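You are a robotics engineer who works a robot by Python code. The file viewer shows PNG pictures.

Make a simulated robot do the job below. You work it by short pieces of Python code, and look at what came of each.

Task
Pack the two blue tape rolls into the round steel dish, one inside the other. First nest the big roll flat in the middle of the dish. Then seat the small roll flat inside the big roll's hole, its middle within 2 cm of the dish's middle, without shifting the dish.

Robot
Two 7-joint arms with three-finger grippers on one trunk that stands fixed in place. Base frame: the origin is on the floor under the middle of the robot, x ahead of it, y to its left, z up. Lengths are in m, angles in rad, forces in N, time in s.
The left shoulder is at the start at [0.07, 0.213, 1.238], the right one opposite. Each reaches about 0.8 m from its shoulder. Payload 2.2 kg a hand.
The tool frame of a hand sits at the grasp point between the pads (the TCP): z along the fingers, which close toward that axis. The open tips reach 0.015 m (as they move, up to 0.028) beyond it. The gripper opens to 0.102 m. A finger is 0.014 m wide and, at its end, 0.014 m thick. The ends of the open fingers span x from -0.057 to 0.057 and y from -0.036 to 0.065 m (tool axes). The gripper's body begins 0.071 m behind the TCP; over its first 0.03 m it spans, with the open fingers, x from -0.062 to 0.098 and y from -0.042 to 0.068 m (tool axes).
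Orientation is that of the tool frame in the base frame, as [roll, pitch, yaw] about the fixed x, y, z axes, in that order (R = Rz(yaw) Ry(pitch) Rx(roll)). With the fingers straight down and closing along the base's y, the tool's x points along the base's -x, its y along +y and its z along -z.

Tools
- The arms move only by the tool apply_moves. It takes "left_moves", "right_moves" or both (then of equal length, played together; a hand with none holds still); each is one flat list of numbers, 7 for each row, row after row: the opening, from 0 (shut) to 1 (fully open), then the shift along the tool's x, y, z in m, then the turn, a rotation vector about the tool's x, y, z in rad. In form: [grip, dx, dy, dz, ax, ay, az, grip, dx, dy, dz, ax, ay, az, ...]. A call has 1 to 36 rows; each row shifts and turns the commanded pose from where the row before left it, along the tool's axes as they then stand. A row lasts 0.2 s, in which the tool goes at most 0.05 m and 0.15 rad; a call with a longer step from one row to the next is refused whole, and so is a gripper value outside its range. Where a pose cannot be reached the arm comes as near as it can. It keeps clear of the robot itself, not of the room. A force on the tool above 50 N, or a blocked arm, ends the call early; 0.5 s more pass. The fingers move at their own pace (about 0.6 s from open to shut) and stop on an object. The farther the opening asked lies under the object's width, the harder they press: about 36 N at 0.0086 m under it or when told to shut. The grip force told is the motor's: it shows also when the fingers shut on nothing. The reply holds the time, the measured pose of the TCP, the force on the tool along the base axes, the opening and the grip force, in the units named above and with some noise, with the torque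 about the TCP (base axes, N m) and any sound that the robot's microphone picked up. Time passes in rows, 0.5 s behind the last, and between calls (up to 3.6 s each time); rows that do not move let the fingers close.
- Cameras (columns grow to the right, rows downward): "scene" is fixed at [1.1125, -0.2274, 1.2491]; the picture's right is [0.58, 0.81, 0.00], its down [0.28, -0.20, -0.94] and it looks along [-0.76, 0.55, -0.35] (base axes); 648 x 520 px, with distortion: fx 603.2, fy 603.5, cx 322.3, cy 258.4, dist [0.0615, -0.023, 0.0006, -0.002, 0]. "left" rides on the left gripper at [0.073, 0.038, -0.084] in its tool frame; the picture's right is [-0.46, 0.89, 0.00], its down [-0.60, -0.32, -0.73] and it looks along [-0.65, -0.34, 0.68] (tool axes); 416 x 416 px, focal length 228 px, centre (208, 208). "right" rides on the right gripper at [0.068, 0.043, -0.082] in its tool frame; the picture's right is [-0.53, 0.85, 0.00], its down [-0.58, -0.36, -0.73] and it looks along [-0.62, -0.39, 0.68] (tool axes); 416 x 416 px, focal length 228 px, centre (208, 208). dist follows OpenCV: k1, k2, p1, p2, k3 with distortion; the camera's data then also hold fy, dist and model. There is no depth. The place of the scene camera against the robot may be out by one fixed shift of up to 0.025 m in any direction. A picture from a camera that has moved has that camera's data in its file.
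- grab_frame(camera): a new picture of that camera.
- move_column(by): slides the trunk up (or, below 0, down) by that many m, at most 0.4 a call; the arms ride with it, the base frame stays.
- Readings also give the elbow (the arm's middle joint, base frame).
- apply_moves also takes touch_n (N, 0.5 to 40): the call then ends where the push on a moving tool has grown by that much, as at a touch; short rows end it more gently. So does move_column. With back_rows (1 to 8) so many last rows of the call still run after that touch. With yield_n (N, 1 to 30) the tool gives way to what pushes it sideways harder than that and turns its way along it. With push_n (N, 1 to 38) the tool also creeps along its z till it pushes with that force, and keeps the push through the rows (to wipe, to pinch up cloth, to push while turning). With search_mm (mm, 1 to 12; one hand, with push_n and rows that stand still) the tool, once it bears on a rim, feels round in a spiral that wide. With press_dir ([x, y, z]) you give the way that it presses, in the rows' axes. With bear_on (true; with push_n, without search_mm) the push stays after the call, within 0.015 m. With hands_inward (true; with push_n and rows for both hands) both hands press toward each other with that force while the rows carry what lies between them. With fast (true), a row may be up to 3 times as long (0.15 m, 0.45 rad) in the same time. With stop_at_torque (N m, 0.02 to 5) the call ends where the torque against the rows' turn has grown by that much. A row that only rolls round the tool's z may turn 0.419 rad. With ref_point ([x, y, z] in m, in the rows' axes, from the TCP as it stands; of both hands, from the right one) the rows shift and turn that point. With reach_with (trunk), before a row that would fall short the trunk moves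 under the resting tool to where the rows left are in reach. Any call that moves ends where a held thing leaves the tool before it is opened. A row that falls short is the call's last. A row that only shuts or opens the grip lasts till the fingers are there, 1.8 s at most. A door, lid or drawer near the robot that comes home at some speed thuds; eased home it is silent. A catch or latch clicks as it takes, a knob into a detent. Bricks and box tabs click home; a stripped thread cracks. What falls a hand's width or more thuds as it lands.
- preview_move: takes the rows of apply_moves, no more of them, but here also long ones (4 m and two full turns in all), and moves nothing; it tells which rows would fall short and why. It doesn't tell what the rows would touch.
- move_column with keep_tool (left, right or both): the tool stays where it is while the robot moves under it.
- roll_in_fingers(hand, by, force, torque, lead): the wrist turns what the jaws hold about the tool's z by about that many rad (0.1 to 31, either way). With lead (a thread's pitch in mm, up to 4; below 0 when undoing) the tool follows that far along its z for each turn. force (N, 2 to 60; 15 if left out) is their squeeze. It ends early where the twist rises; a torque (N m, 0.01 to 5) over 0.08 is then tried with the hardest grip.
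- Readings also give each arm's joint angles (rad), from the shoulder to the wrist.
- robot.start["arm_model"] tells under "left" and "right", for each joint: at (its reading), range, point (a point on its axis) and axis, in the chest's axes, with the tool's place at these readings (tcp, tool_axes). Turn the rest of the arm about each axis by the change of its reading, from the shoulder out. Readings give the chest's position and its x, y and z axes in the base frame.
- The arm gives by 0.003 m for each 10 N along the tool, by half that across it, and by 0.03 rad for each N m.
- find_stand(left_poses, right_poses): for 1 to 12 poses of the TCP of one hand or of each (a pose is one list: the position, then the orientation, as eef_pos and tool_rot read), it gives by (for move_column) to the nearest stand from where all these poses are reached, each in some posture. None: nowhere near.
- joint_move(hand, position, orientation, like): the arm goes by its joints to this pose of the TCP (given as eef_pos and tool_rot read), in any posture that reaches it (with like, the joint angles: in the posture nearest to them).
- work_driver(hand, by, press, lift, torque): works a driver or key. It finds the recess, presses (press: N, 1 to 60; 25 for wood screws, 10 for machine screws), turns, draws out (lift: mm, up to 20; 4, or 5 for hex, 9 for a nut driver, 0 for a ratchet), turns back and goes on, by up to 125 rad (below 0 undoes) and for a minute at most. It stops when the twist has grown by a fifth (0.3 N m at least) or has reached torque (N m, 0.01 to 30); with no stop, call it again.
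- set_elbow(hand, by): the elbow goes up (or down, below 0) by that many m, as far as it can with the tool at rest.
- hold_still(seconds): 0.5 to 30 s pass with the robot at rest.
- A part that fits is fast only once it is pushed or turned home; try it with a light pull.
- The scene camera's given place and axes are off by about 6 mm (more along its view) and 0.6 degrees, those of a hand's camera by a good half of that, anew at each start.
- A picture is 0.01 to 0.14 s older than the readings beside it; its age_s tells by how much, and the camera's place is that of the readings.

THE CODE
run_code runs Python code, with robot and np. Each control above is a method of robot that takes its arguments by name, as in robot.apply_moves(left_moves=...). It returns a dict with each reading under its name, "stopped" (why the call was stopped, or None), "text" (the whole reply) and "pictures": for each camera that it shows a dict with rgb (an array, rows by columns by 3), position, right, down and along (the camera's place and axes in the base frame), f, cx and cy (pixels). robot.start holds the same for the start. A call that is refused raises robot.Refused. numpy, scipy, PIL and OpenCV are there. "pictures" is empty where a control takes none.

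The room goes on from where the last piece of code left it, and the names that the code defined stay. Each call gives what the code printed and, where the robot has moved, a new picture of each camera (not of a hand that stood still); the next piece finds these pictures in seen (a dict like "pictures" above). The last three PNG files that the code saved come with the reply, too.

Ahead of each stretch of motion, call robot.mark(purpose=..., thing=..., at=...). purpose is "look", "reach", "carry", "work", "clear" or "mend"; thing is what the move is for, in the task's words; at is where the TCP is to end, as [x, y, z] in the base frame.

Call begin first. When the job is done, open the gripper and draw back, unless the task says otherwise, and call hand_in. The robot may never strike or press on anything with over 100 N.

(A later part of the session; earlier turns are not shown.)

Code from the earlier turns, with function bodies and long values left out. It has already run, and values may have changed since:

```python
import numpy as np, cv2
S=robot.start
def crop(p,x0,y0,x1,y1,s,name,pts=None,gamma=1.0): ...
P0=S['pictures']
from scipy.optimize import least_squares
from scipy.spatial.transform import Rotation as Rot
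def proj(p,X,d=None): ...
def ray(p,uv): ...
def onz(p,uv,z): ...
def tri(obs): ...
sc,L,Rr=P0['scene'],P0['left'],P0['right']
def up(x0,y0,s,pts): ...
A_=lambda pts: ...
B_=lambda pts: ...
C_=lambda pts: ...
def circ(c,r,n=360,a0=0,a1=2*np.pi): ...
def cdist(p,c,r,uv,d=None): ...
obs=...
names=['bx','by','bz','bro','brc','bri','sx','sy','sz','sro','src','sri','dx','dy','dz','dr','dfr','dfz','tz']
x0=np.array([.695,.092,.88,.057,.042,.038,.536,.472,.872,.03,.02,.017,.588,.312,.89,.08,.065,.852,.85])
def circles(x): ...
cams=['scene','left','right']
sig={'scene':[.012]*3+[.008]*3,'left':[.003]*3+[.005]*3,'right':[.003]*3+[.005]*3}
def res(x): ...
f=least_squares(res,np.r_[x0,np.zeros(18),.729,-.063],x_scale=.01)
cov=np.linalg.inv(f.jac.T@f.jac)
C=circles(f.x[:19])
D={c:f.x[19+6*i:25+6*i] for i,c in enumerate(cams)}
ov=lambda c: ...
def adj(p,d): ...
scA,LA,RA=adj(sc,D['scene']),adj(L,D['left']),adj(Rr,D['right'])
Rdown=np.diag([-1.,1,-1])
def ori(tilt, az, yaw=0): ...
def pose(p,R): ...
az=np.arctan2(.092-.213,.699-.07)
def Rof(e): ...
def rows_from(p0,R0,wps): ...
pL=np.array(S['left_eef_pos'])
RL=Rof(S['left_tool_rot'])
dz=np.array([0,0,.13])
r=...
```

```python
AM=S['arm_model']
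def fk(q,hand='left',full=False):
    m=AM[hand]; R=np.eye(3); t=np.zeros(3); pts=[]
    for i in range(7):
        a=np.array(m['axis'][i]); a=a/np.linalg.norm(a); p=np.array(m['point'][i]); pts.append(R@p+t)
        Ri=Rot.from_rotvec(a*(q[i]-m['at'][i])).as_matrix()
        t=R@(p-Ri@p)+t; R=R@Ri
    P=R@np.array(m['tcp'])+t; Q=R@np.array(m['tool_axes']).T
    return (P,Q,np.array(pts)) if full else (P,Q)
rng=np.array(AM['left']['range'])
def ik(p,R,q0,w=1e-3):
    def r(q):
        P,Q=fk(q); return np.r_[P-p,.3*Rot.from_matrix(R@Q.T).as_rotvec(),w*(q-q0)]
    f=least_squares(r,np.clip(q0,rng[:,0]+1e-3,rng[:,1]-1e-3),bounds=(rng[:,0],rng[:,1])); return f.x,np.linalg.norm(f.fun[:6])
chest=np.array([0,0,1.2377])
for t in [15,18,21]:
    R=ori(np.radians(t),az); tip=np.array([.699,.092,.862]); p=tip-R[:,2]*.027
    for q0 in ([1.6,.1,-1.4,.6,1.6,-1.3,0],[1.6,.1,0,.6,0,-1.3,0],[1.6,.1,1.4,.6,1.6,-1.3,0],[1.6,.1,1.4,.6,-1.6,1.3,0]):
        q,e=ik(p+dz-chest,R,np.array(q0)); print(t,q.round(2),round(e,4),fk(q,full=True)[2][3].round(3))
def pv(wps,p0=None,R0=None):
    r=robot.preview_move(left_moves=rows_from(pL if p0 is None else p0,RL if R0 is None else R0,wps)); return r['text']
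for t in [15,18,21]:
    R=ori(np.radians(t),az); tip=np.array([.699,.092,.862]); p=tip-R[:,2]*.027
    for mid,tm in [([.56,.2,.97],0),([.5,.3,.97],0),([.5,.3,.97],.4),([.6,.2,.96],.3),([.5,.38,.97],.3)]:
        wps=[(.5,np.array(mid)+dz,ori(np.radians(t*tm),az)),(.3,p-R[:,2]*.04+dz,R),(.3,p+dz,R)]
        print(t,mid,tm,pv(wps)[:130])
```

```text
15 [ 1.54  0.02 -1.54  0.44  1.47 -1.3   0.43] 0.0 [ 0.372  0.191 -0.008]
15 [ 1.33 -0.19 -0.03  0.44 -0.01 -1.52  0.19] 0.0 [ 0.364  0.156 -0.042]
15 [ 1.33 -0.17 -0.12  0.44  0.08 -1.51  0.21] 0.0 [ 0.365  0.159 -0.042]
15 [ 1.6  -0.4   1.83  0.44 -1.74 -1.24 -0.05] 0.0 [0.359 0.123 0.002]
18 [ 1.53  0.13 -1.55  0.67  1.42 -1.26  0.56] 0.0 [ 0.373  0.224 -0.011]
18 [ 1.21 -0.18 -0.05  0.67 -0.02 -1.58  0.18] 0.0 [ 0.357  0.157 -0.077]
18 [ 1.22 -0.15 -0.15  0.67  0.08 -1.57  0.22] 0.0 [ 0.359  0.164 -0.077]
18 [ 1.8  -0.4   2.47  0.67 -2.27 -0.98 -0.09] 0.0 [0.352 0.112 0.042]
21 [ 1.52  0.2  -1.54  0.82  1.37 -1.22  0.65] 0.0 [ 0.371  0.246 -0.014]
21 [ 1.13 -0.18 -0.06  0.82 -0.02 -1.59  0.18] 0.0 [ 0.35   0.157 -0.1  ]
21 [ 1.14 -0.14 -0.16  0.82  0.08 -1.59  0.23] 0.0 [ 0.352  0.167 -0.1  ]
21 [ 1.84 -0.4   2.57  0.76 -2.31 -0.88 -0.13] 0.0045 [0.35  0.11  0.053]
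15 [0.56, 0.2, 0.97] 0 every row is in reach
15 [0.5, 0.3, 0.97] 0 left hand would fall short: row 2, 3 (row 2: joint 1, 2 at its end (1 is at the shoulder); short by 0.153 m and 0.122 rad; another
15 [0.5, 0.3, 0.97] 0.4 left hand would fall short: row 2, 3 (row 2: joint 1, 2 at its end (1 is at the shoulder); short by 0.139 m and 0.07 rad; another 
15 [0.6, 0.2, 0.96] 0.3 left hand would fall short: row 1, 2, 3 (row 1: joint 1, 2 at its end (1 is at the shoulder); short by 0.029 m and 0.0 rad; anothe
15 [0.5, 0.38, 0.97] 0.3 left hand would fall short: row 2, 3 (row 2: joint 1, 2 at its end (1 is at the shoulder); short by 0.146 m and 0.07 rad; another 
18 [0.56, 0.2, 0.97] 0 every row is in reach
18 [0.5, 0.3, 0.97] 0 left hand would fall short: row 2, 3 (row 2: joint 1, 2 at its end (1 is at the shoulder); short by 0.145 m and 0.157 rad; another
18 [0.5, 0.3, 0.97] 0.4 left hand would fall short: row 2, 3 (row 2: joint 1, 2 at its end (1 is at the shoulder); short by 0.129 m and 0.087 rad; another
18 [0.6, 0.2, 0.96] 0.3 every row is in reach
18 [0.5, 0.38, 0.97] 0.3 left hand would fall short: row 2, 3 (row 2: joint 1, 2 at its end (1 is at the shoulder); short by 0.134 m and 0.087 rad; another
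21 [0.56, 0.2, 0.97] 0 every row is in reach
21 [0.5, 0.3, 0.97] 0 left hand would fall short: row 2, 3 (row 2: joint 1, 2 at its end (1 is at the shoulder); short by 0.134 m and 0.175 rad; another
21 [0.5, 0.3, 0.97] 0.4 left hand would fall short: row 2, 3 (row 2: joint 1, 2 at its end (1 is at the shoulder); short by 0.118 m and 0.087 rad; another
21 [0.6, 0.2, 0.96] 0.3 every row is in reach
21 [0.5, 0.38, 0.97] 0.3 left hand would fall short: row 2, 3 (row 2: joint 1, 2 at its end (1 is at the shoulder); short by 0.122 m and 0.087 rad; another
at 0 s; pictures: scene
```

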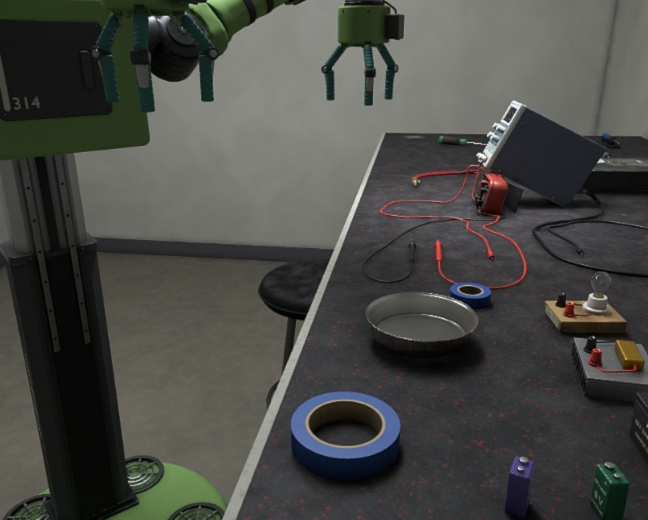

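```python
q_start=np.array(S['left_joint angles'])
u=np.array([np.cos(az),np.sin(az),0])
R1=ori(np.radians(16),az)
tip=np.array([.699,.092,.864])-.005*u; p_in=tip-R1[:,2]*.028
p_pre=p_in+np.array([0,0,.065])-.008*u
print(p_in,p_pre)
for q0 in ([1.6,.1,-1.55,.6,1.45,-1.3,.5],[1.6,.1,-1.9,.6,1.8,-1.3,.5],[1.6,.1,-1.2,.6,1.2,-1.3,.5]):
    q1,e=ik(p_pre+[0,0,.12]-chest,R1,np.array(q0)); print(q1.round(3),e,fk(q1,full=True)[2][3].round(3))
    for s in np.linspace(0,1,9):
        P,Q,pts=fk(q_start+(q1-q_start)*s,full=True); print('   ',(P+chest).round(3),Q[:,2].round(2),(pts[3]+chest).round(3))
```

```text
[0.68651113 0.09440247 0.89091533] [0.67865517 0.09591371 0.95591533]
[ 1.638  0.158 -1.539  0.725  1.48  -1.39   0.574] 2.9414218945418833e-06 [0.372 0.232 0.021]
    [0.307 0.436 1.166] [ 0. -0. -1.] [0.032 0.488 1.359]
    [0.353 0.446 1.129] [ 0.09 -0.18 -0.98] [0.058 0.51  1.296]
    [0.407 0.434 1.088] [ 0.14 -0.32 -0.94] [0.101 0.515 1.24 ]
    [0.464 0.4   1.05 ] [ 0.14 -0.42 -0.9 ] [0.157 0.501 1.199]
    [0.521 0.346 1.022] [ 0.12 -0.46 -0.88] [0.219 0.47  1.177]
    [0.571 0.281 1.009] [ 0.09 -0.44 -0.9 ] [0.278 0.425 1.175]
    [0.614 0.213 1.012] [ 0.09 -0.35 -0.93] [0.327 0.368 1.192]
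    [0.649 0.151 1.033] [ 0.15 -0.22 -0.96] [0.359 0.302 1.222]
    [0.679 0.096 1.076] [ 0.27 -0.05 -0.96] [0.372 0.232 1.259]
[ 1.75   0.144 -1.863  0.725  1.785 -1.27   0.566] 3.392853215110196e-06 [0.369 0.229 0.046]
    [0.307 0.436 1.166] [ 0. -0. -1.] [0.032 0.488 1.359]
    [0.351 0.438 1.123] [ 0.08 -0.23 -0.97] [0.057 0.511 1.294]
    [0.402 0.417 1.076] [ 0.11 -0.4  -0.91] [0.102 0.515 1.238]
    [0.458 0.373 1.036] [ 0.09 -0.51 -0.86] [0.16  0.5   1.199]
    [0.511 0.313 1.008] [ 0.05 -0.54 -0.84] [0.224 0.468 1.18 ]
    [0.557 0.247 0.994] [ 0.01 -0.51 -0.86] [0.283 0.422 1.184]
    [0.599 0.186 0.998] [ 0.02 -0.4  -0.92] [0.331 0.364 1.206]
    [0.639 0.137 1.023] [ 0.1  -0.24 -0.97] [0.361 0.298 1.242]
    [0.679 0.096 1.076] [ 0.27 -0.05 -0.96] [0.369 0.229 1.283]
[ 1.542  0.141 -1.258  0.725  1.219 -1.491  0.551] 3.071252095325641e-06 [0.373 0.229 0.   ]
    [0.307 0.436 1.166] [ 0. -0. -1.] [0.032 0.488 1.359]
    [0.356 0.451 1.135] [ 0.11 -0.15 -0.98] [0.059 0.51  1.296]
    [0.411 0.447 1.098] [ 0.17 -0.26 -0.95] [0.101 0.515 1.24 ]
    [0.47  0.42  1.062] [ 0.19 -0.34 -0.92] [0.156 0.501 1.198]
    [0.529 0.371 1.035] [ 0.18 -0.38 -0.91] [0.217 0.47  1.173]
    [0.582 0.307 1.021] [ 0.16 -0.37 -0.91] [0.275 0.424 1.167]
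    [0.625 0.235 1.023] [ 0.15 -0.31 -0.94] [0.325 0.367 1.179]
    [0.657 0.163 1.041] [ 0.18 -0.2  -0.96] [0.358 0.3   1.204]
    [0.679 0.096 1.076] [ 0.27 -0.05 -0.96] [0.373 0.229 1.238]
at 0 s; pictures: none, as the robot has not moved
```

```python
q1,e=ik(p_pre+[0,0,.12]-chest,R1,np.array([1.47,.1,-1.0,.72,1.0,-1.55,.5])); print(q1.round(3),e)
print(min((fk(q_start+(q1-q_start)*s)[0]+chest)[2] for s in np.linspace(0,1,30)))
robot.mark(purpose="reach",thing="big blue tape roll",at=[float(a) for a in p_pre])
P=pose(p_pre+[0,0,.12],R1)
r=robot.joint_move(hand='left',position=P[:3],orientation=P[3:],like=[float(a) for a in q1]); print(r['text'])
if r['stopped'] is None and np.linalg.norm(np.array(r['left_eef_pos'])-P[:3])<.01:
    PM={c:robot.grab_frame(camera=c)['pictures'][c] for c in ['left','scene']}; rM=r
    r=robot.move_column(by=-.12); print(r['text'])
```

```text
[ 1.465  0.106 -1.015  0.725  0.99  -1.572  0.51 ] 2.8450644798416517e-07
1.030220903084684
time: 4.2
left_eef_pos: [0.6794, 0.0966, 1.0759]
left_tool_rot: [-3.088, 0.276, -3.135]
left_force: [-0.2, 0.3, -0.6]
left_moment: [0.01, -0.03, 0.01]
left_finger_gap: 0.1001
left_gripper_force: 0.0
left_joint angles: [1.475, 0.108, -1.025, 0.726, 0.998, -1.576, 0.511]
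left_elbow: [0.3704, 0.2208, 1.218]
right_eef_pos: [0.4761, 0.0158, 1.2035]
right_tool_rot: [-3.142, 0.0, 3.14]
right_force: [-0.6, -0.3, -0.4]
right_moment: [-0.01, -0.01, 0.0]
right_finger_gap: 0.0996
right_gripper_force: 0.1
right_joint angles: [1.894, 0.124, -1.412, 1.269, -1.314, 1.848, -1.936]
right_elbow: [0.3581, -0.223, 1.3337]
trunk travel left (down, up): [-0.775, 0.165]
chest position: [0.0001, 0.0003, 1.2321]
chest axes: [[1.0, 0.0, 0.0], [0.0, 1.0, 0.0], [0.0, 0.0, 1.0]]
time: 6.2
left_eef_pos: [0.6794, 0.0959, 0.9578]
left_tool_rot: [-3.087, 0.275, -3.136]
left_force: [-0.4, 0.0, 0.6]
left_moment: [-0.03, 0.0, -0.03]
left_finger_gap: 0.1001
left_gripper_force: 0.0
left_joint angles: [1.473, 0.105, -1.014, 0.723, 0.991, -1.578, 0.508]
left_elbow: [0.3743, 0.2187, 1.0994]
right_eef_pos: [0.4773, 0.0174, 1.0853]
right_tool_rot: [-3.142, 0.0, 3.14]
right_force: [0.1, 0.1, -0.3]
right_moment: [-0.03, -0.05, 0.01]
right_finger_gap: 0.0996
right_gripper_force: 0.2
right_joint angles: [1.892, 0.126, -1.41, 1.269, -1.316, 1.85, -1.937]
right_elbow: [0.3545, -0.2234, 1.2141]
trunk travel left (down, up): [-0.651, 0.289]
chest position: [-0.0, -0.0006, 1.1134]
chest axes: [[1.0, 0.0, 0.0003], [0.0, 1.0, 0.0], [-0.0003, 0.0, 1.0]]
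at 6 s; pictures: scene, right, left
```

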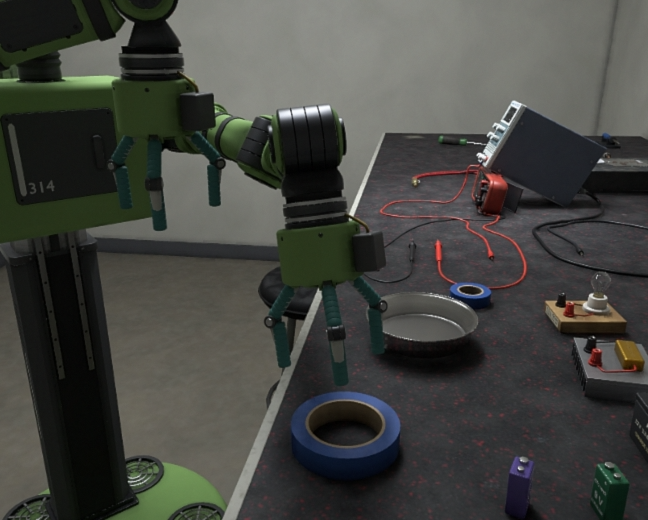

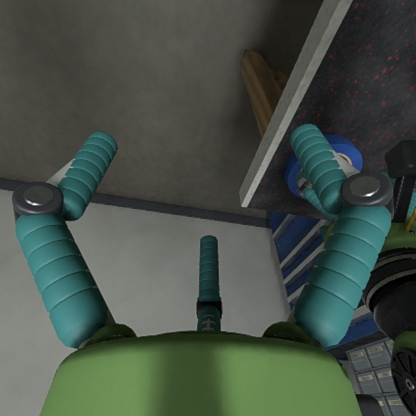

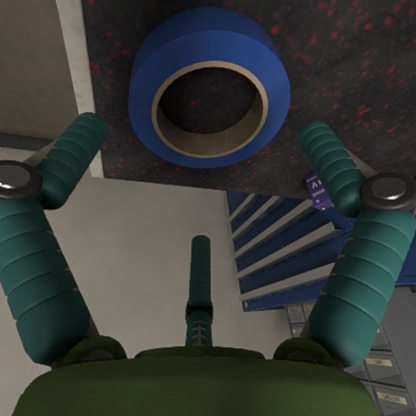

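```python
r2=r; P2=dict(seen)
def camtool(p,r,h='left'):
    R=Rof(r[h+'_tool_rot']); return R.T@(p['position']-np.array(r[h+'_eef_pos'])), np.array([p['right'],p['down'],p['along']])@R
for p,rr in [(L,S),(PM['left'],rM),(P2['left'],r2)]:
    a,b=camtool(p,rr); print(a.round(4),b.round(4).tolist())
ovp=lambda p,keys:[(proj(p,circ(*C[k],60)),(255,255,0)) for k in keys]
def fingers(r,ext,h='left',gap=None):
    R=Rof(r[h+'_tool_rot']); p=np.array(r[h+'_eef_pos']); g=r[h+'_finger_gap'] if gap is None else gap; out=[]
    for a in np.radians([90,210,330]):
        c=np.array([np.cos(a),np.sin(a),0])*(g/2+.007)+[0,0,ext]
        out.append(circ(c,.007,24)@R.T+p)
    return np.vstack(out)
crop(P2['left'],50,0,366,280,4,'a.png',ovp(P2['left'],['big_o','big_i','big_b'])+[(proj(P2['left'],fingers(r2,.015)),(255,0,0))],gamma=.7)
crop(PM['left'],50,0,416,280,3,'b.png',ovp(PM['left'],['big_o','big_i','big_b']),gamma=.7)
s2=adj(P2['scene'],D['scene'])
crop(s2,90,170,410,490,4,'c.png',[(proj(s2,fingers(r2,.015)),(255,0,0)),(proj(s2,fingers(r2,.015,'right')),(255,0,0))],gamma=.7)
```

```text
[ 0.0757  0.0385 -0.0847] [[-0.4634, 0.8861, -0.001], [-0.6038, -0.3166, -0.7314], [-0.6486, -0.3385, 0.6818]]
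[ 0.0742  0.0376 -0.0842] [[-0.4646, 0.8855, -0.0001], [-0.6048, -0.3175, -0.7304], [-0.6468, -0.3393, 0.683]]
[ 0.0739  0.0384 -0.0847] [[-0.4638, 0.886, -0.002], [-0.6038, -0.3177, -0.7311], [-0.6484, -0.3378, 0.6823]]
at 6 s; pictures: a.png, b.png, c.png
```

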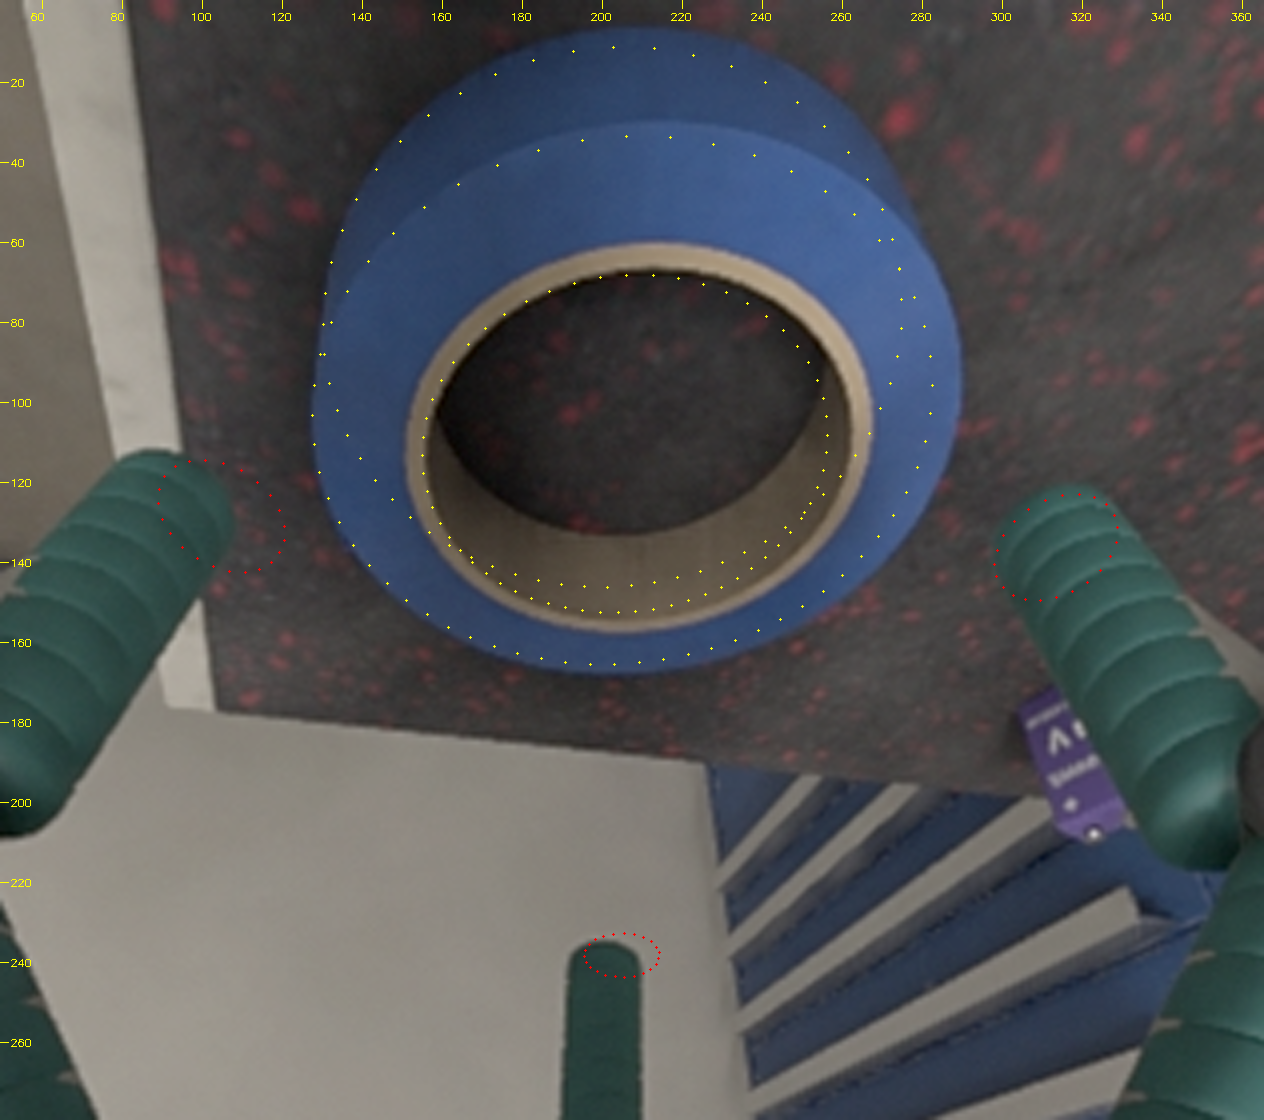

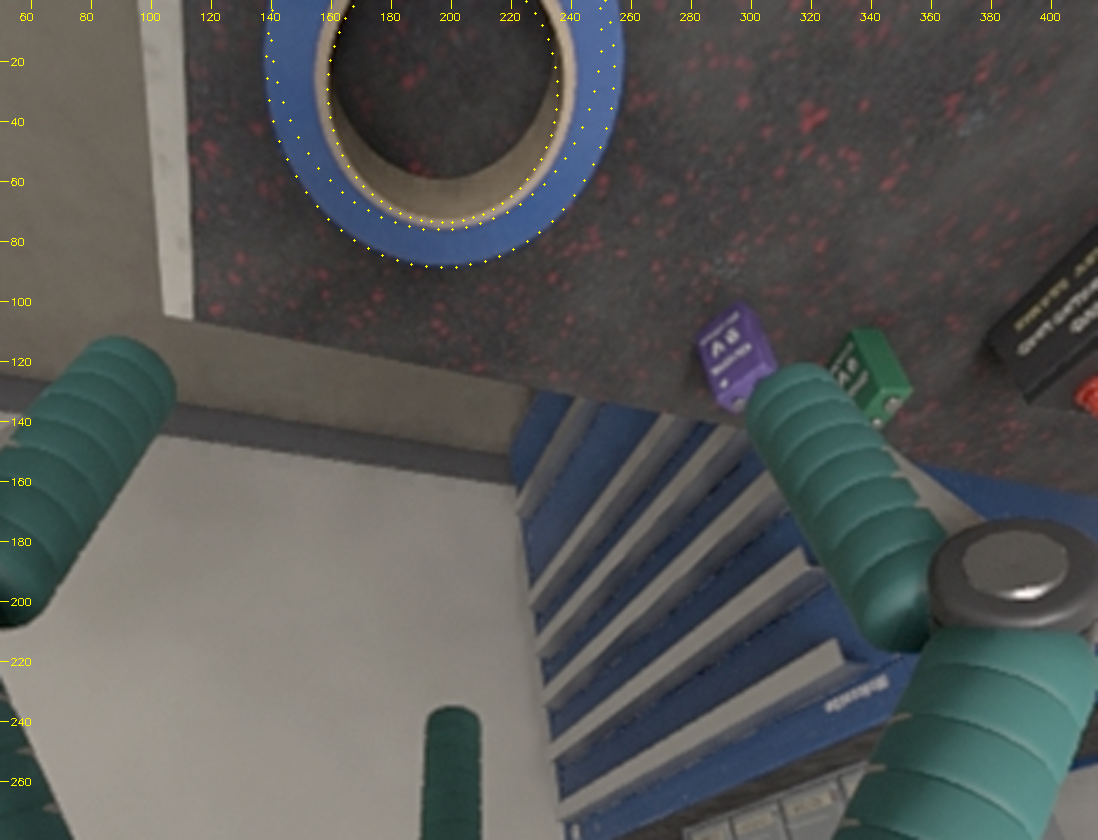

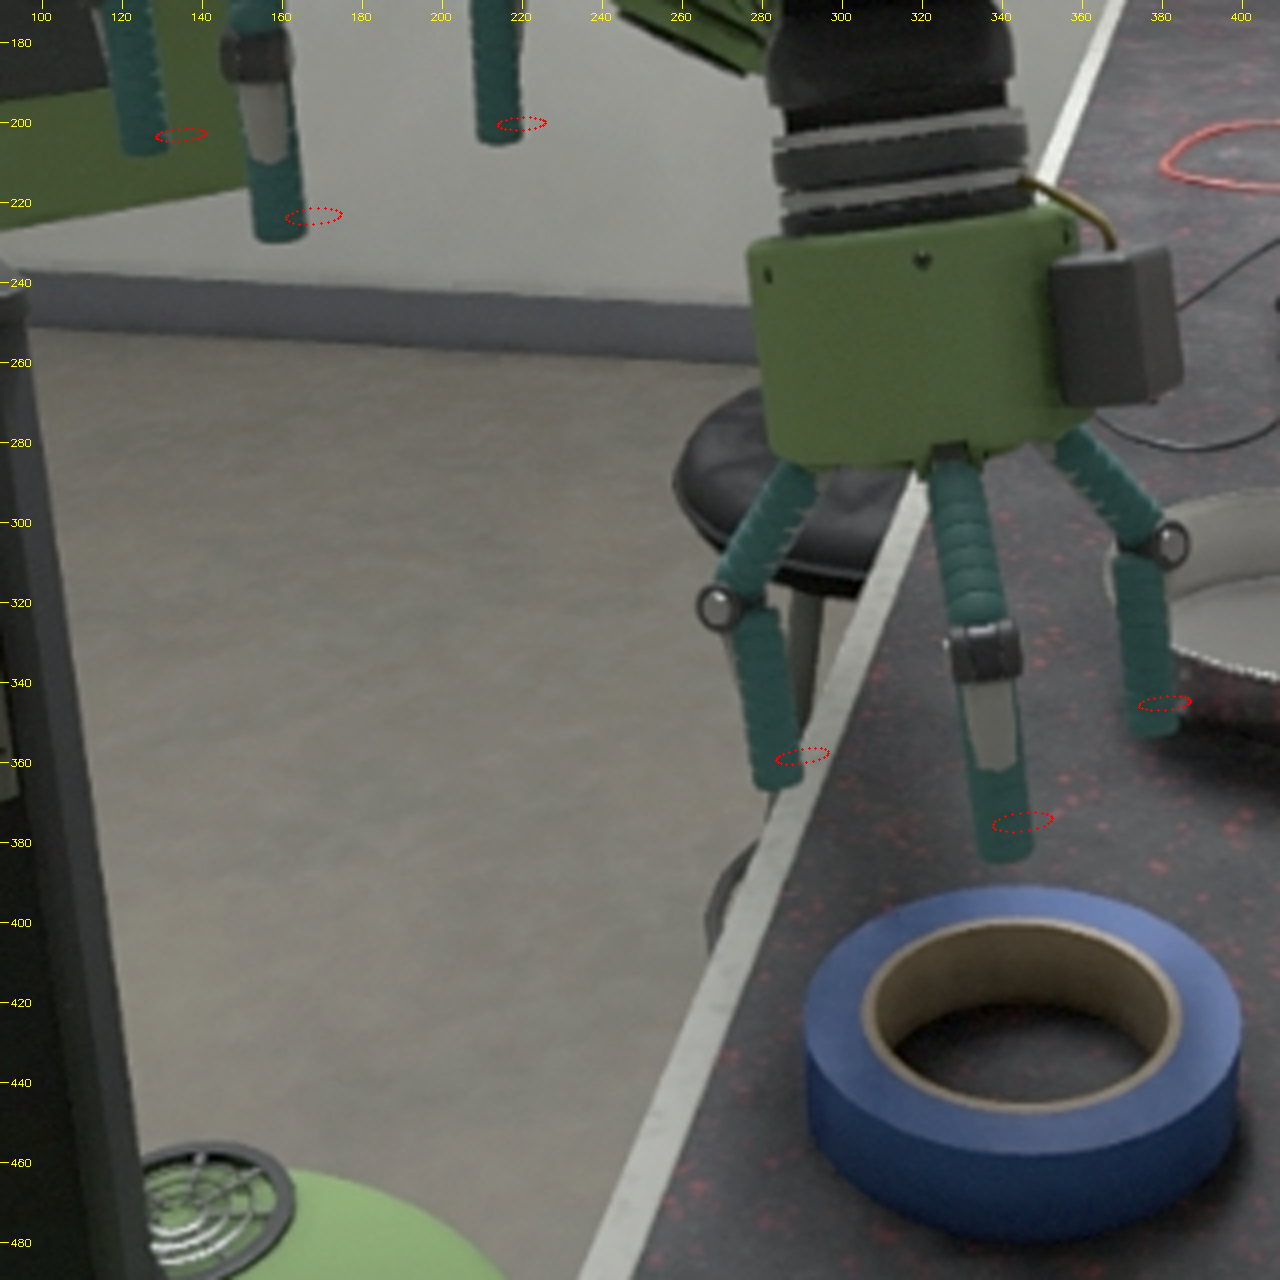

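```python
from scipy.ndimage import map_coordinates, gaussian_filter
views={'s0':(sc,'scene',S),'l0':(L,'left',S),'r0':(Rr,'right',S),'lM':(PM['left'],'left',rM),'l2':(P2['left'],'left',r2),'s2':(P2['scene'],'scene',r2)}
OB=[(k,{'scene':'s0','left':'l0','right':'r0'}[c],uv) for k,l in obs.items() for c,uv in l]
E_=lambda pts: up(50,0,4,pts); F_=lambda pts: up(50,0,3,pts); G_=lambda pts: up(90,170,4,pts); H_=lambda pts: up(70,0,4,pts)
OB+=[('big_o','l2',E_([[313,430],[345,545],[440,632],[600,675],[760,645],[900,550],[962,380],[915,230],[800,148],[660,120],[500,160],[380,255]])),
     ('big_core','l2',E_([[405,460],[440,345],[540,265],[655,241],[770,270],[850,340],[873,430],[835,535],[740,607],[620,633],[500,605],[430,540]])),
     ('big_i','l2',E_([[428,455],[462,360],[550,290],[650,268],[755,293],[830,355],[851,432],[815,527],[730,593],[620,617],[510,592],[448,530]])),
     ('big_b','l2',E_([[385,160],[500,60],[645,26],[780,60],[870,150]])),
     ('big_ib','l2',E_([[470,480],[540,522],[620,535],[720,515],[795,455]])),
     ('big_o','lM',F_([[263,60],[290,165],[360,243],[445,266],[540,235],[605,150],[625,50]])),
     ('big_core','lM',F_([[315,70],[335,155],[385,211],[447,229],[520,200],[565,135],[577,65]])),
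     ('big_ib','lM',F_([[370,152],[440,180],[510,155]]))]
def snap(p,c,r,uv,rad=1.3):
    img=gaussian_filter(p['rgb'].astype(float),(0.5,0.5,0)); Q=proj(p,circ(c,r,721)); out=[]
    for w in uv:
        i=np.linalg.norm(Q[:-1]-w,axis=1).argmin(); e=Q[i+1]-Q[i]; n=np.array([-e[1],e[0]])/np.linalg.norm(e); e=e/np.linalg.norm(e)
        t=np.arange(-rad-.5,rad+.51,.1); g=0
        prof=np.mean([np.stack([map_coordinates(img[...,k],[(w[1]+t*n[1]+s*e[1]),(w[0]+t*n[0]+s*e[0])],order=3,mode='nearest',prefilter=False) for k in range(3)],1) for s in (-1,0,1)],0)
        g=np.linalg.norm(prof[10:]-prof[:-10],axis=1); j=g.argmax()
        out.append(w+t[5+j]*n if 0<j<len(g)-1 else w)
    return np.array(out)
C['big_ib']=([*C['big_i'][0][:2],.852],C['big_i'][1])
OB=[(k,v,snap(views[v][0],*C[k],uv) if (k.startswith('big') and v in('l2','lM','s0')) else uv) for k,v,uv in OB]
# fingertip ends in the scene camera: (view, hand, tool angle, pixel)
TIP=[('s2','left',330,G_([779,782])),('s2','left',210,G_([1005,854])),('s2','left',90,G_([1153,731])),
     ('s2','right',330,G_([146,150])),('s2','right',210,G_([280,235])),('s2','right',90,G_([499,140])),
     ('s0','right',330,H_([172,406])),('s0','right',210,H_([311,443])),('s0','right',90,H_([550,403])),
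     ('s0','left',330,H_([1042,399])),('s0','left',210,H_([1194,420])),('s0','left',90,H_([1275,396]))]
ARC=[('l2',330,E_([[120,460],[150,449],[190,456],[222,485],[235,520]])),('l2',90,E_([[994,560],[1005,520],[1035,492],[1070,484],[1105,495]])),('l2',210,E_([[604,940],[577,948],[632,951]]))]
PAR=dict(zip(names,f.x[:19])); PAR.update(ext=.015,fr=.0065)
def circles2(v):
    c=circles([v[n] for n in names]); c['big_ib']=([v['bx'],v['by'],v['tz']],v['bri']); return c
def camview(vn,X):
    p,cam,rr=views[vn]; d=X[cam]
    if cam=='scene': return adj(p,d)
    R=Rof(rr[cam+'_tool_rot']); return adj(p,np.r_[R@d[:3],R@d[3:]]+X[vn])
def tippt(rr,h,a,ext):
    a=np.radians(a); return np.array([np.cos(a),np.sin(a),0])*(rr[h+'_finger_gap']/2+.007)+[0,0,ext]
def bundle(circles2=circles2,extra=None):
    pn=list(PAR); vn=['scene','left','right']+[k for k in views if views[k][1]!='scene']
    def unpack(x): return dict(zip(pn,x)),{k:x[len(pn)+6*i:len(pn)+6*i+6] for i,k in enumerate(vn)}
    def res(x):
        v,X=unpack(x); Cc=circles2(v); cv={k:camview(k,X) for k in views}; r=[]
        for k,w,uv in OB: r+=list(cdist(cv[w],*Cc[k],uv)/.5)
        for w,h,a,uv in TIP:
            rr=views[w][2]; r+=list((proj(cv[w],Rof(rr[h+'_tool_rot'])@tippt(rr,h,a,v['ext'])+rr[h+'_eef_pos'])[0]-uv)/.9)
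        for w,a,uv in ARC:
            p,h,rr=views[w]; R=Rof(rr[h+'_tool_rot']); q=dict(cv[w]); q['position']=R.T@(q['position']-rr[h+'_eef_pos'])
            for kk in('right','down','along'): q[kk]=R.T@q[kk]
            r+=list(cdist(q,tippt(rr,h,a,v['ext']-.0007),v['fr'],uv)/1.)
        for k in vn: r+=list(X[k]/(sig[k] if k in sig else [.0007]*3+[.0012]*3))
        r+=[(v['ext']-.015)/.001,(v['fr']-.0066)/.0005]
        if extra: r+=extra(v)
        return np.array(r)
    f=least_squares(res,np.r_[[PAR[k] for k in pn],np.zeros(6*len(vn))],x_scale=.01,loss='soft_l1',f_scale=1.5)
    v,X=unpack(f.x); sd=np.sqrt(np.diag(np.linalg.pinv(f.jac.T@f.jac)))
    print(' '.join(f'{k}={v[k]:.4f}({s*1000:.1f})' for k,s in zip(pn,sd)))
    for k in vn: print(k,X[k].round(4))
    print('rms',np.sqrt(np.mean(f.fun**2))); PAR.update(v); return v,X
V,X=bundle(); C=circles2(V)
q=camview('l2',X)
crop(q,50,0,366,280,4,'a.png',ovp(q,['big_o','big_i','big_b','big_core'])+[(proj(q,fingers(r2,.015)),(255,0,0))],gamma=.7)
s2=camview('s2',X)
crop(s2,90,170,410,490,4,'c.png',ovp(s2,['big_o','big_i','big_b'])+[(proj(s2,fingers(r2,.015)),(255,0,0)),(proj(s2,fingers(r2,.015,'right')),(255,0,0))],gamma=.7)
```

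```text
bx=0.6990(0.5) by=0.0972(0.3) bz=0.8848(1.0) bro=0.0557(0.2) brc=0.0410(0.1) bri=0.0376(0.1) sx=0.5374(0.9) sy=0.4727(0.8) sz=0.8777(1.2) sro=0.0316(0.3) src=0.0210(0.4) sri=0.0169(0.4) dx=0.5881(0.8) dy=0.3134(0.7) dz=0.9004(1.1) dr=0.0758(0.3) dfr=0.0629(0.8) dfz=0.8712(1.3) tz=0.8603(1.1) ext=0.0147(1.0) fr=0.0063(0.2)
scene [-0.0021  0.0013  0.0123 -0.0088 -0.0008 -0.0031]
left [-0.0042  0.001   0.0024 -0.0012 -0.0041 -0.0032]
right [ 0.0002  0.0045 -0.0026 -0.0027 -0.0026 -0.0028]
l0 [ 0.0005 -0.      0.0004 -0.0005 -0.0006  0.0005]
r0 [-0.      0.0002  0.0001  0.0001 -0.0001  0.0001]
lM [-0.0001  0.0005 -0.0004  0.0004  0.0002  0.0001]
l2 [-0.0001 -0.0004 -0.0002  0.0002  0.0002 -0.0002]
rms 0.7732129394139369
at 6 s; pictures: a.png, c.png
```

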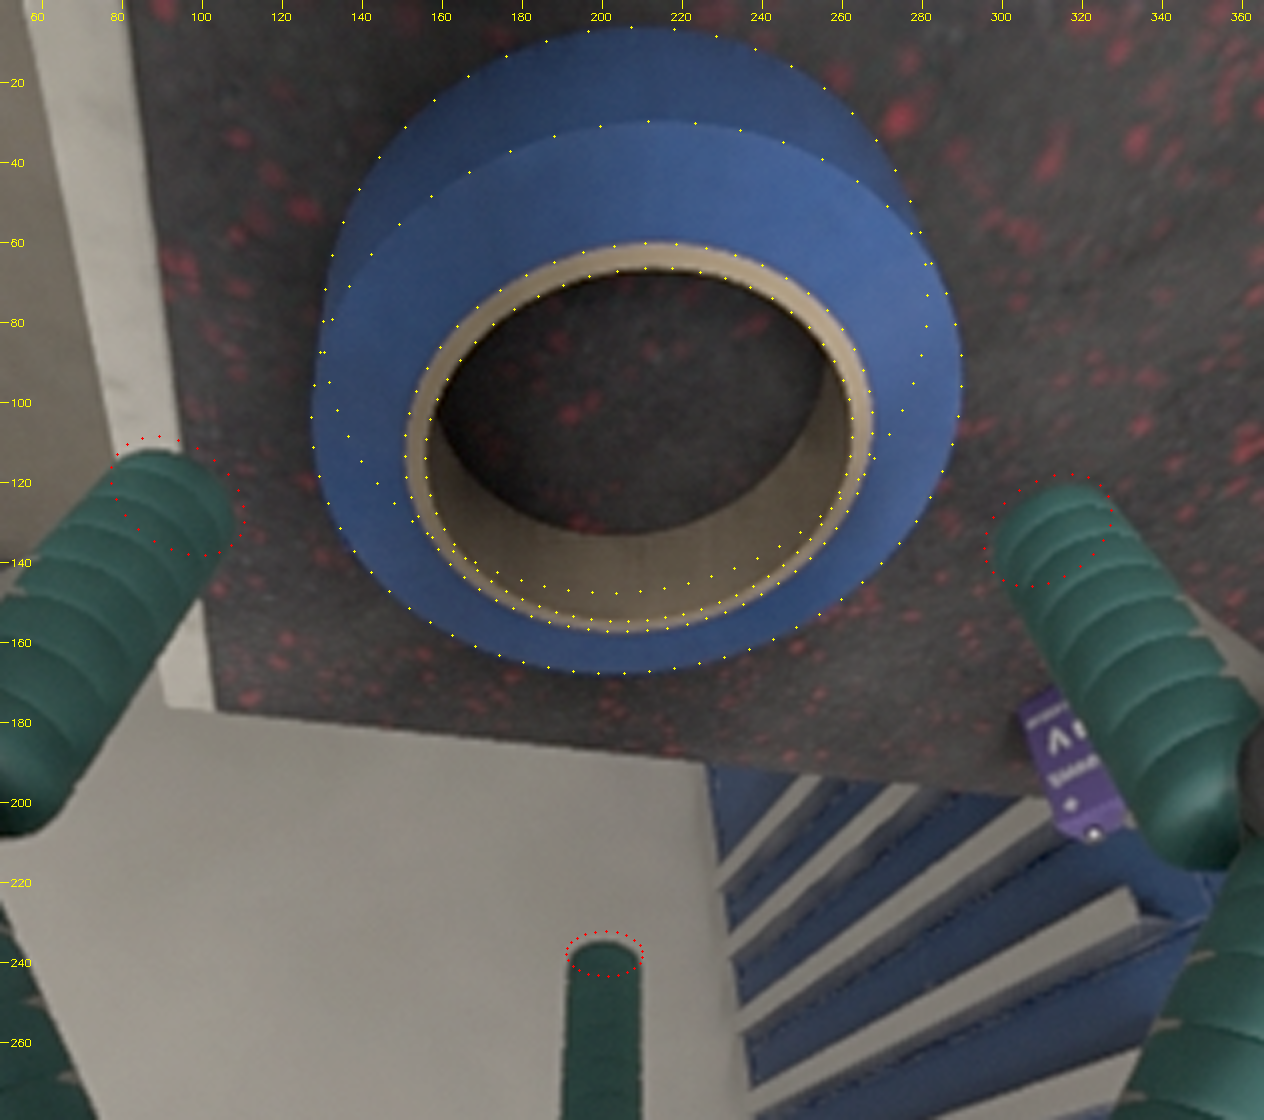

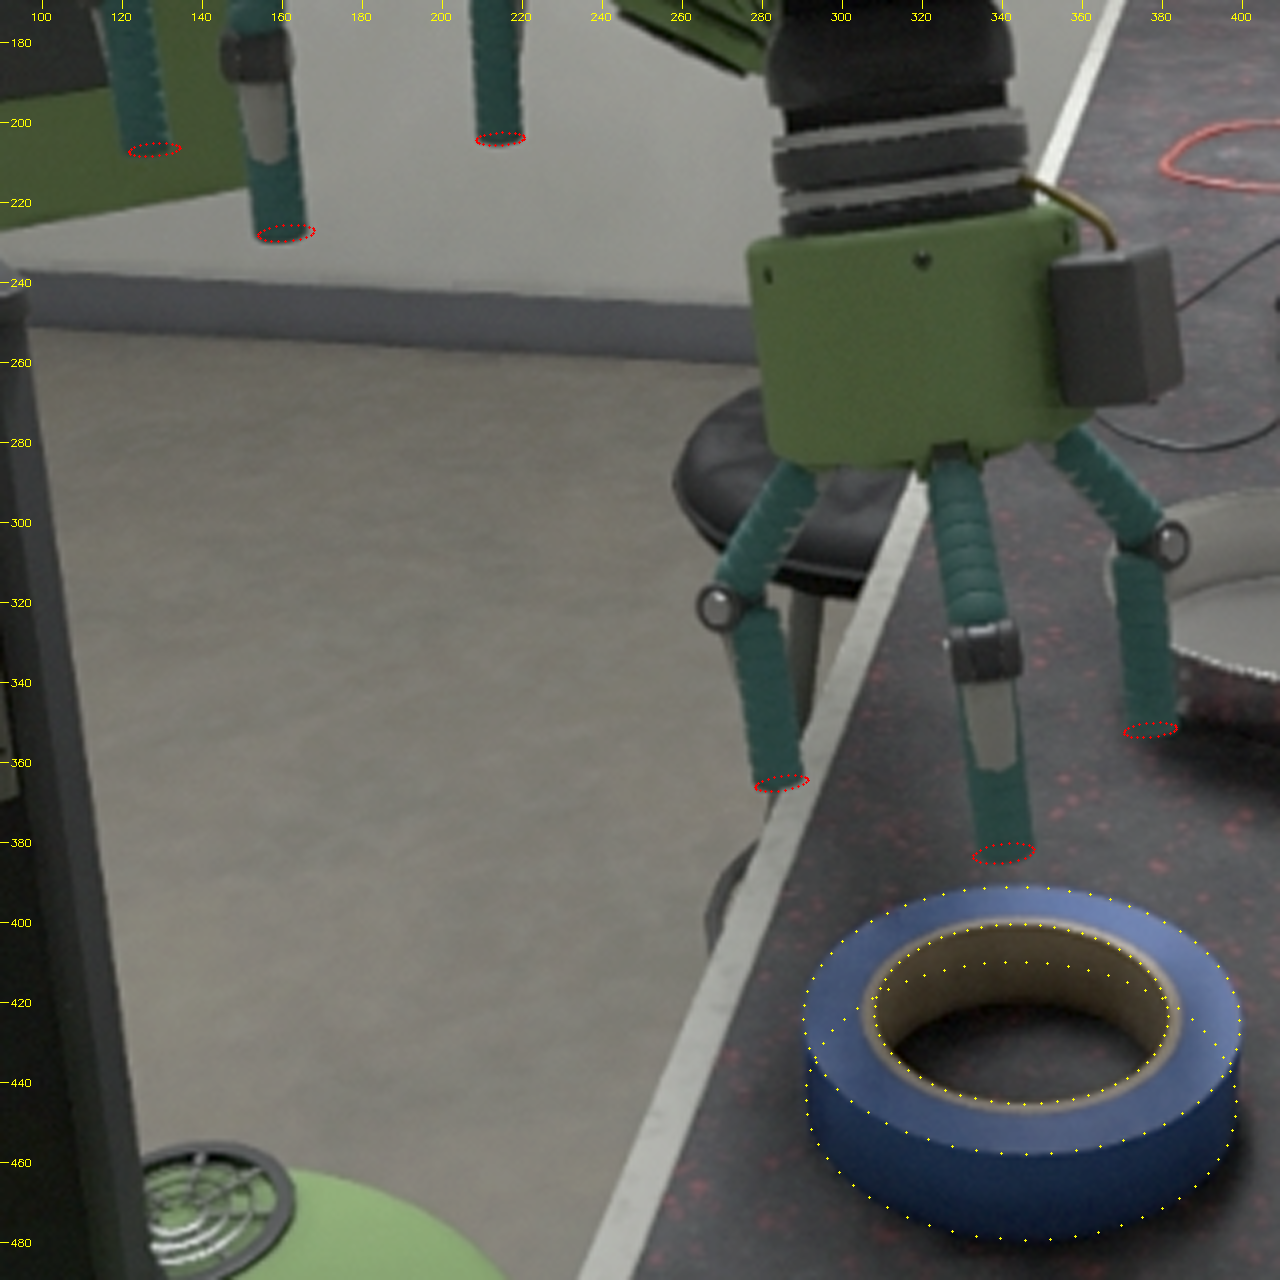

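```python
cmd={'p':np.array(r2['left_eef_pos']),'R':Rof(r2['left_tool_rot'])}
def go(wps,**kw):
    rows=rows_from(cmd['p'],cmd['R'],wps)
    pvw=robot.preview_move(left_moves=rows)
    if 'every row is in reach' not in pvw['text']:
        print('NOT RUN:',pvw['text']); return None
    r=robot.apply_moves(left_moves=rows,**kw)
    cmd['p']=np.array(wps[-1][1],float); cmd['R']=wps[-1][2]
    print('\n'.join(l for l in r['text'].split('\n') if not l.startswith(('right_','chest axes','trunk'))))
    print('stopped:',r['stopped'],' aim',cmd['p'].round(4))
    return r
def ease(n): 
    t=np.arange(1,n+1)/n; return t*t*(3-2*t)
def slerp(Ra,Rb,s): return Ra@Rot.from_rotvec(s*Rot.from_matrix(Ra.T@Rb).as_rotvec()).as_matrix()
tip_in=np.array([V['bx'],V['by'],.871])-.004*u; p_in=tip_in-R1[:,2]*.028
p0,R0=cmd['p'].copy(),cmd['R'].copy()
ss=[.06,.16,.3,.46,.63,.79,.92,1]
wps=[(.2,p0+(p_in-p0)*np.array([min(1,s*1.3),min(1,s*1.3),s]),slerp(R0,R1,s)) for s in ss]
robot.mark(purpose="reach",thing="big blue tape roll",at=[float(a) for a in p_in])
r3=go(wps)
```

```text
time: 8.3
left_eef_pos: [0.6851, 0.0992, 0.8967]
left_tool_rot: [-3.091, 0.275, -3.136]
left_force: [1.1, -0.4, 0.7]
left_moment: [-0.02, 0.0, -0.04]
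left_finger_gap: 0.018
left_gripper_force: 0.1
left_joint angles: [1.382, 0.089, -1.025, 0.663, 0.953, -1.459, 0.475]
left_elbow: [0.371, 0.2166, 1.0754]
left joints allow a turn about the tool's z of: [3.491, -2.618]
chest position: [0.0004, -0.0006, 1.1134]
stopped: None  aim [0.6875 0.0994 0.8979]
at 8 s; pictures: scene, left
```

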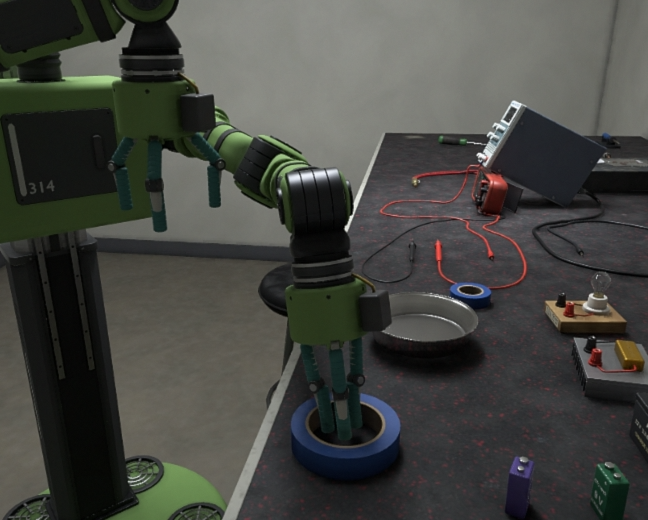

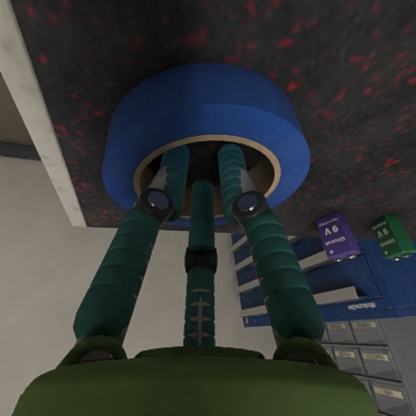

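```python
P3=dict(seen); views['s3']=(P3['scene'],'scene',r3); views['l3']=(P3['left'],'left',r3); X['l3']=np.zeros(6)
s3=camview('s3',X); l3=camview('l3',X)
crop(s3,280,330,410,490,7,'a.png',ovp(s3,['big_o','big_i','big_ib'])+[(proj(s3,fingers(r3,.028)),(255,0,0))],gamma=.6)
crop(l3,90,50,330,290,4,'b.png',ovp(l3,['big_o','big_i','big_b'])+[(proj(l3,fingers(r3,.028)),(255,0,0))],gamma=.6)
print('edge',onz(camview('l2',X),E_([[108,0],[140,300],[190,708]])-[0,0],.860),onz(camview('s0',X),[[224,519],[300,335]],.860))
```

```text
edge [[ 0.61431176  0.06438138  0.86      ]
 [ 0.64256565  0.03399999  0.86      ]
 [ 0.724728   -0.05195234  0.86      ]] [[ 0.71844909 -0.05162158  0.86      ]
 [ 0.47590117  0.19106088  0.86      ]]
at 8 s; pictures: a.png, b.png
```

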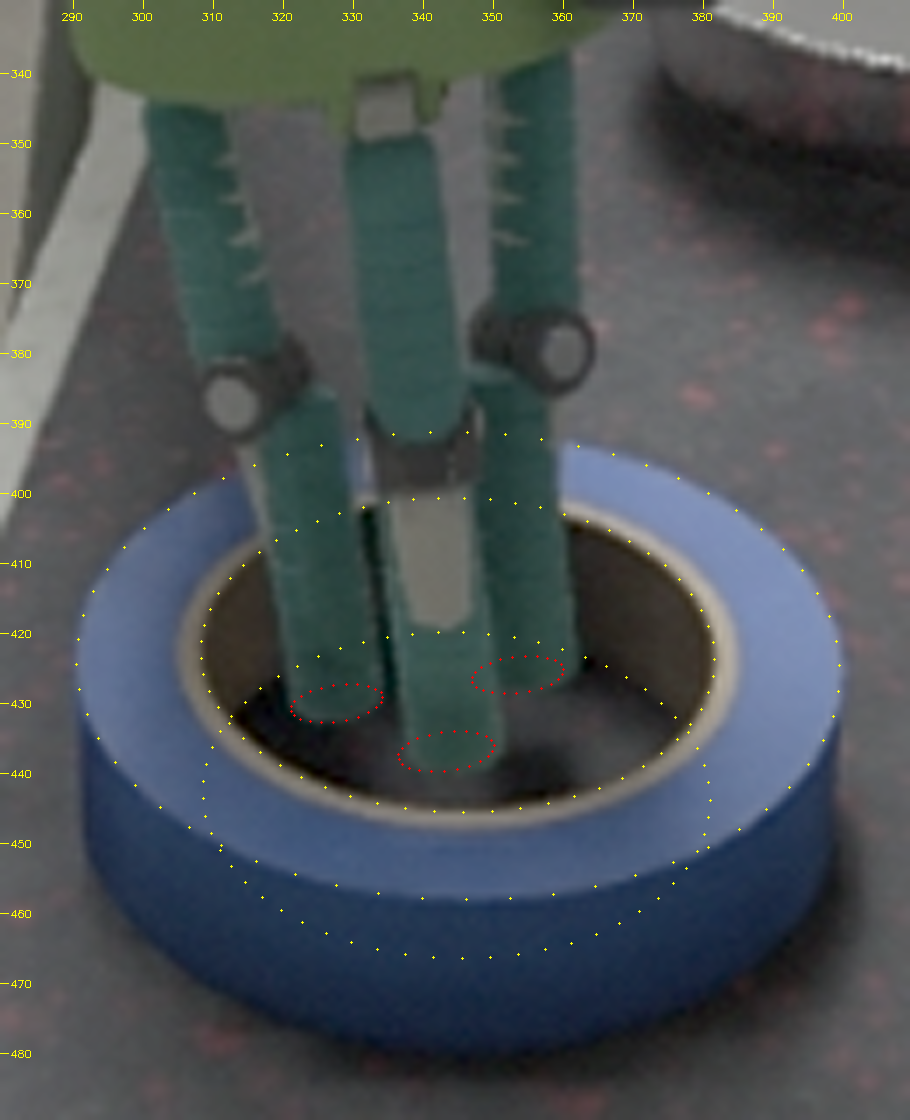

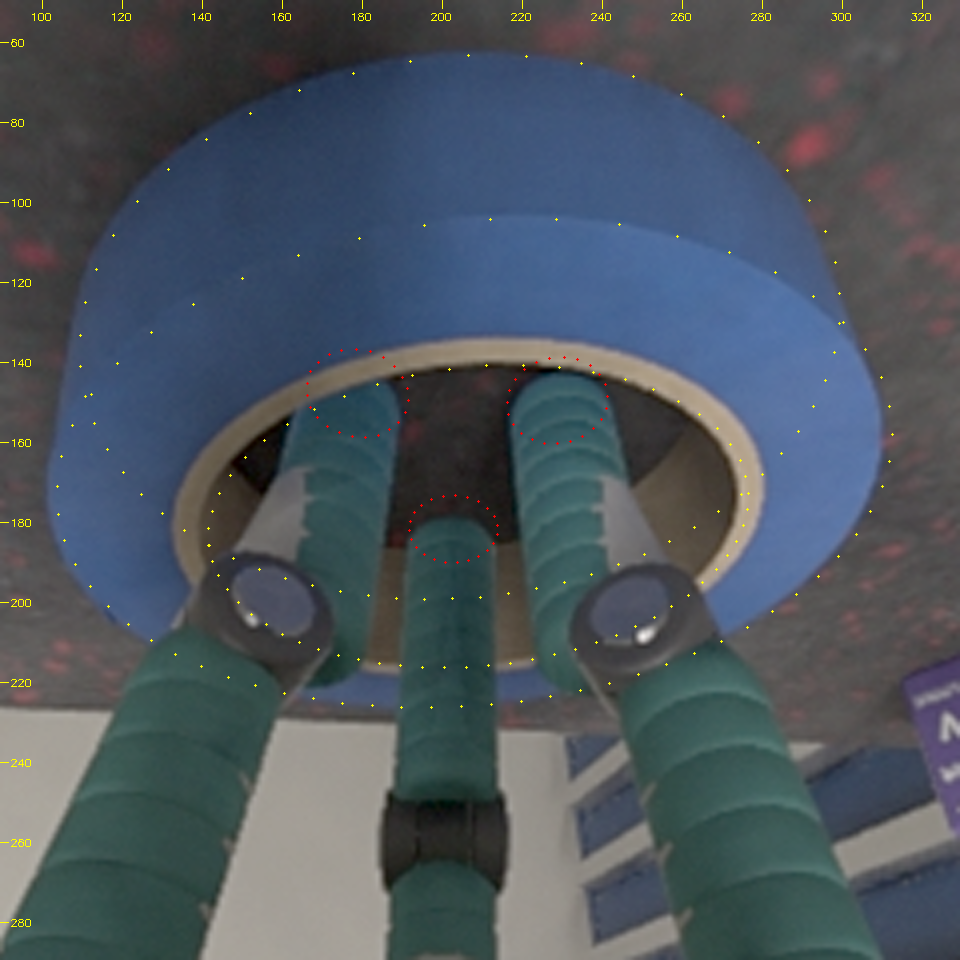

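```python
cmd['p']=cmd['p']+np.array([-.0012,0,-.0017])
p0,R0=cmd['p'].copy(),cmd['R'].copy()
tip0=p0+R0[:,2]*.027; tip1=np.array([.636,.154,.866])
ss=ease(12); gs=[.2,.2,.2,.2,.25,.25,.3,.3,.36,.36,.42,.42]
wps=[]
for s,g in zip(ss,gs):
    R=slerp(R0,Rdown,s); t=tip0+(tip1-tip0)*s; wps.append((g,t-R[:,2]*.027,R))
wps+=[(.53,wps[-1][1],Rdown)]*2
robot.mark(purpose="carry",thing="big blue tape roll",at=[float(a) for a in wps[-1][1]])
r4=go(wps)
```

```text
time: 11.3
left_eef_pos: [0.6366, 0.1544, 0.8916]
left_tool_rot: [3.141, 0.001, -3.139]
left_force: [-0.1, 0.3, -0.5]
left_mean force: [0.63, 0.1, 0.0]
left_moment: [0.06, 0.01, 0.02]
left_finger_gap: 0.0512
left_gripper_force: 0.1
left_joint angles: [1.396, 0.148, -1.005, 0.621, 1.025, -1.728, 0.382]
left_elbow: [0.3685, 0.235, 1.0768]
left joints allow a turn about the tool's z of: [3.316, -2.618]
chest position: [0.0003, -0.0005, 1.1134]
stopped: None  aim [0.636 0.154 0.893]
at 11 s; pictures: scene, left
```

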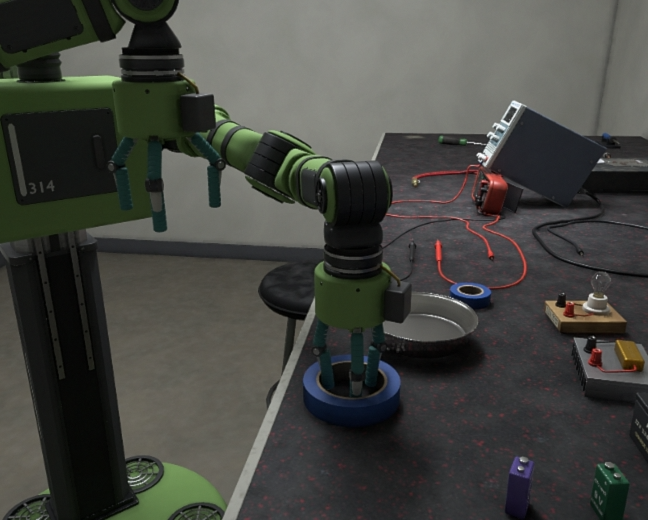

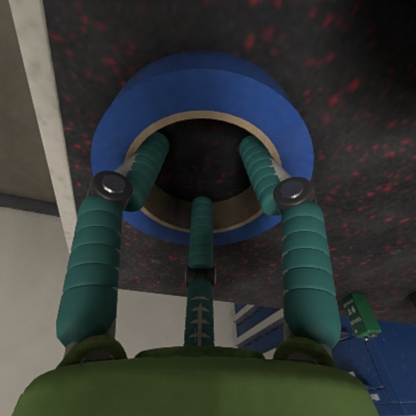

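```python
P4=dict(seen); views['s4']=(P4['scene'],'scene',r4); views['l4']=(P4['left'],'left',r4); X['l4']=np.zeros(6)
s4=camview('s4',X); l4=camview('l4',X)
c4=np.array(r4['left_eef_pos'])
rings=lambda q,c,zs=(V['bz'],):[(proj(q,circ([c[0],c[1],z],rr,60)),(255,255,0)) for z in zs for rr in (V['bro'],V['bri'])]
crop(s4,295,315,410,435,8,'a.png',rings(s4,c4)+[(proj(s4,fingers(r4,.027)),(255,0,0))],gamma=.6)
crop(l4,80,40,330,290,4,'b.png',rings(l4,c4)+[(proj(l4,fingers(r4,.027)),(255,0,0))],gamma=.6)
g=robot.grab_frame(camera='left'); print(g['text'])
```

```text
taken
at 11 s; pictures: a.png, b.png
```

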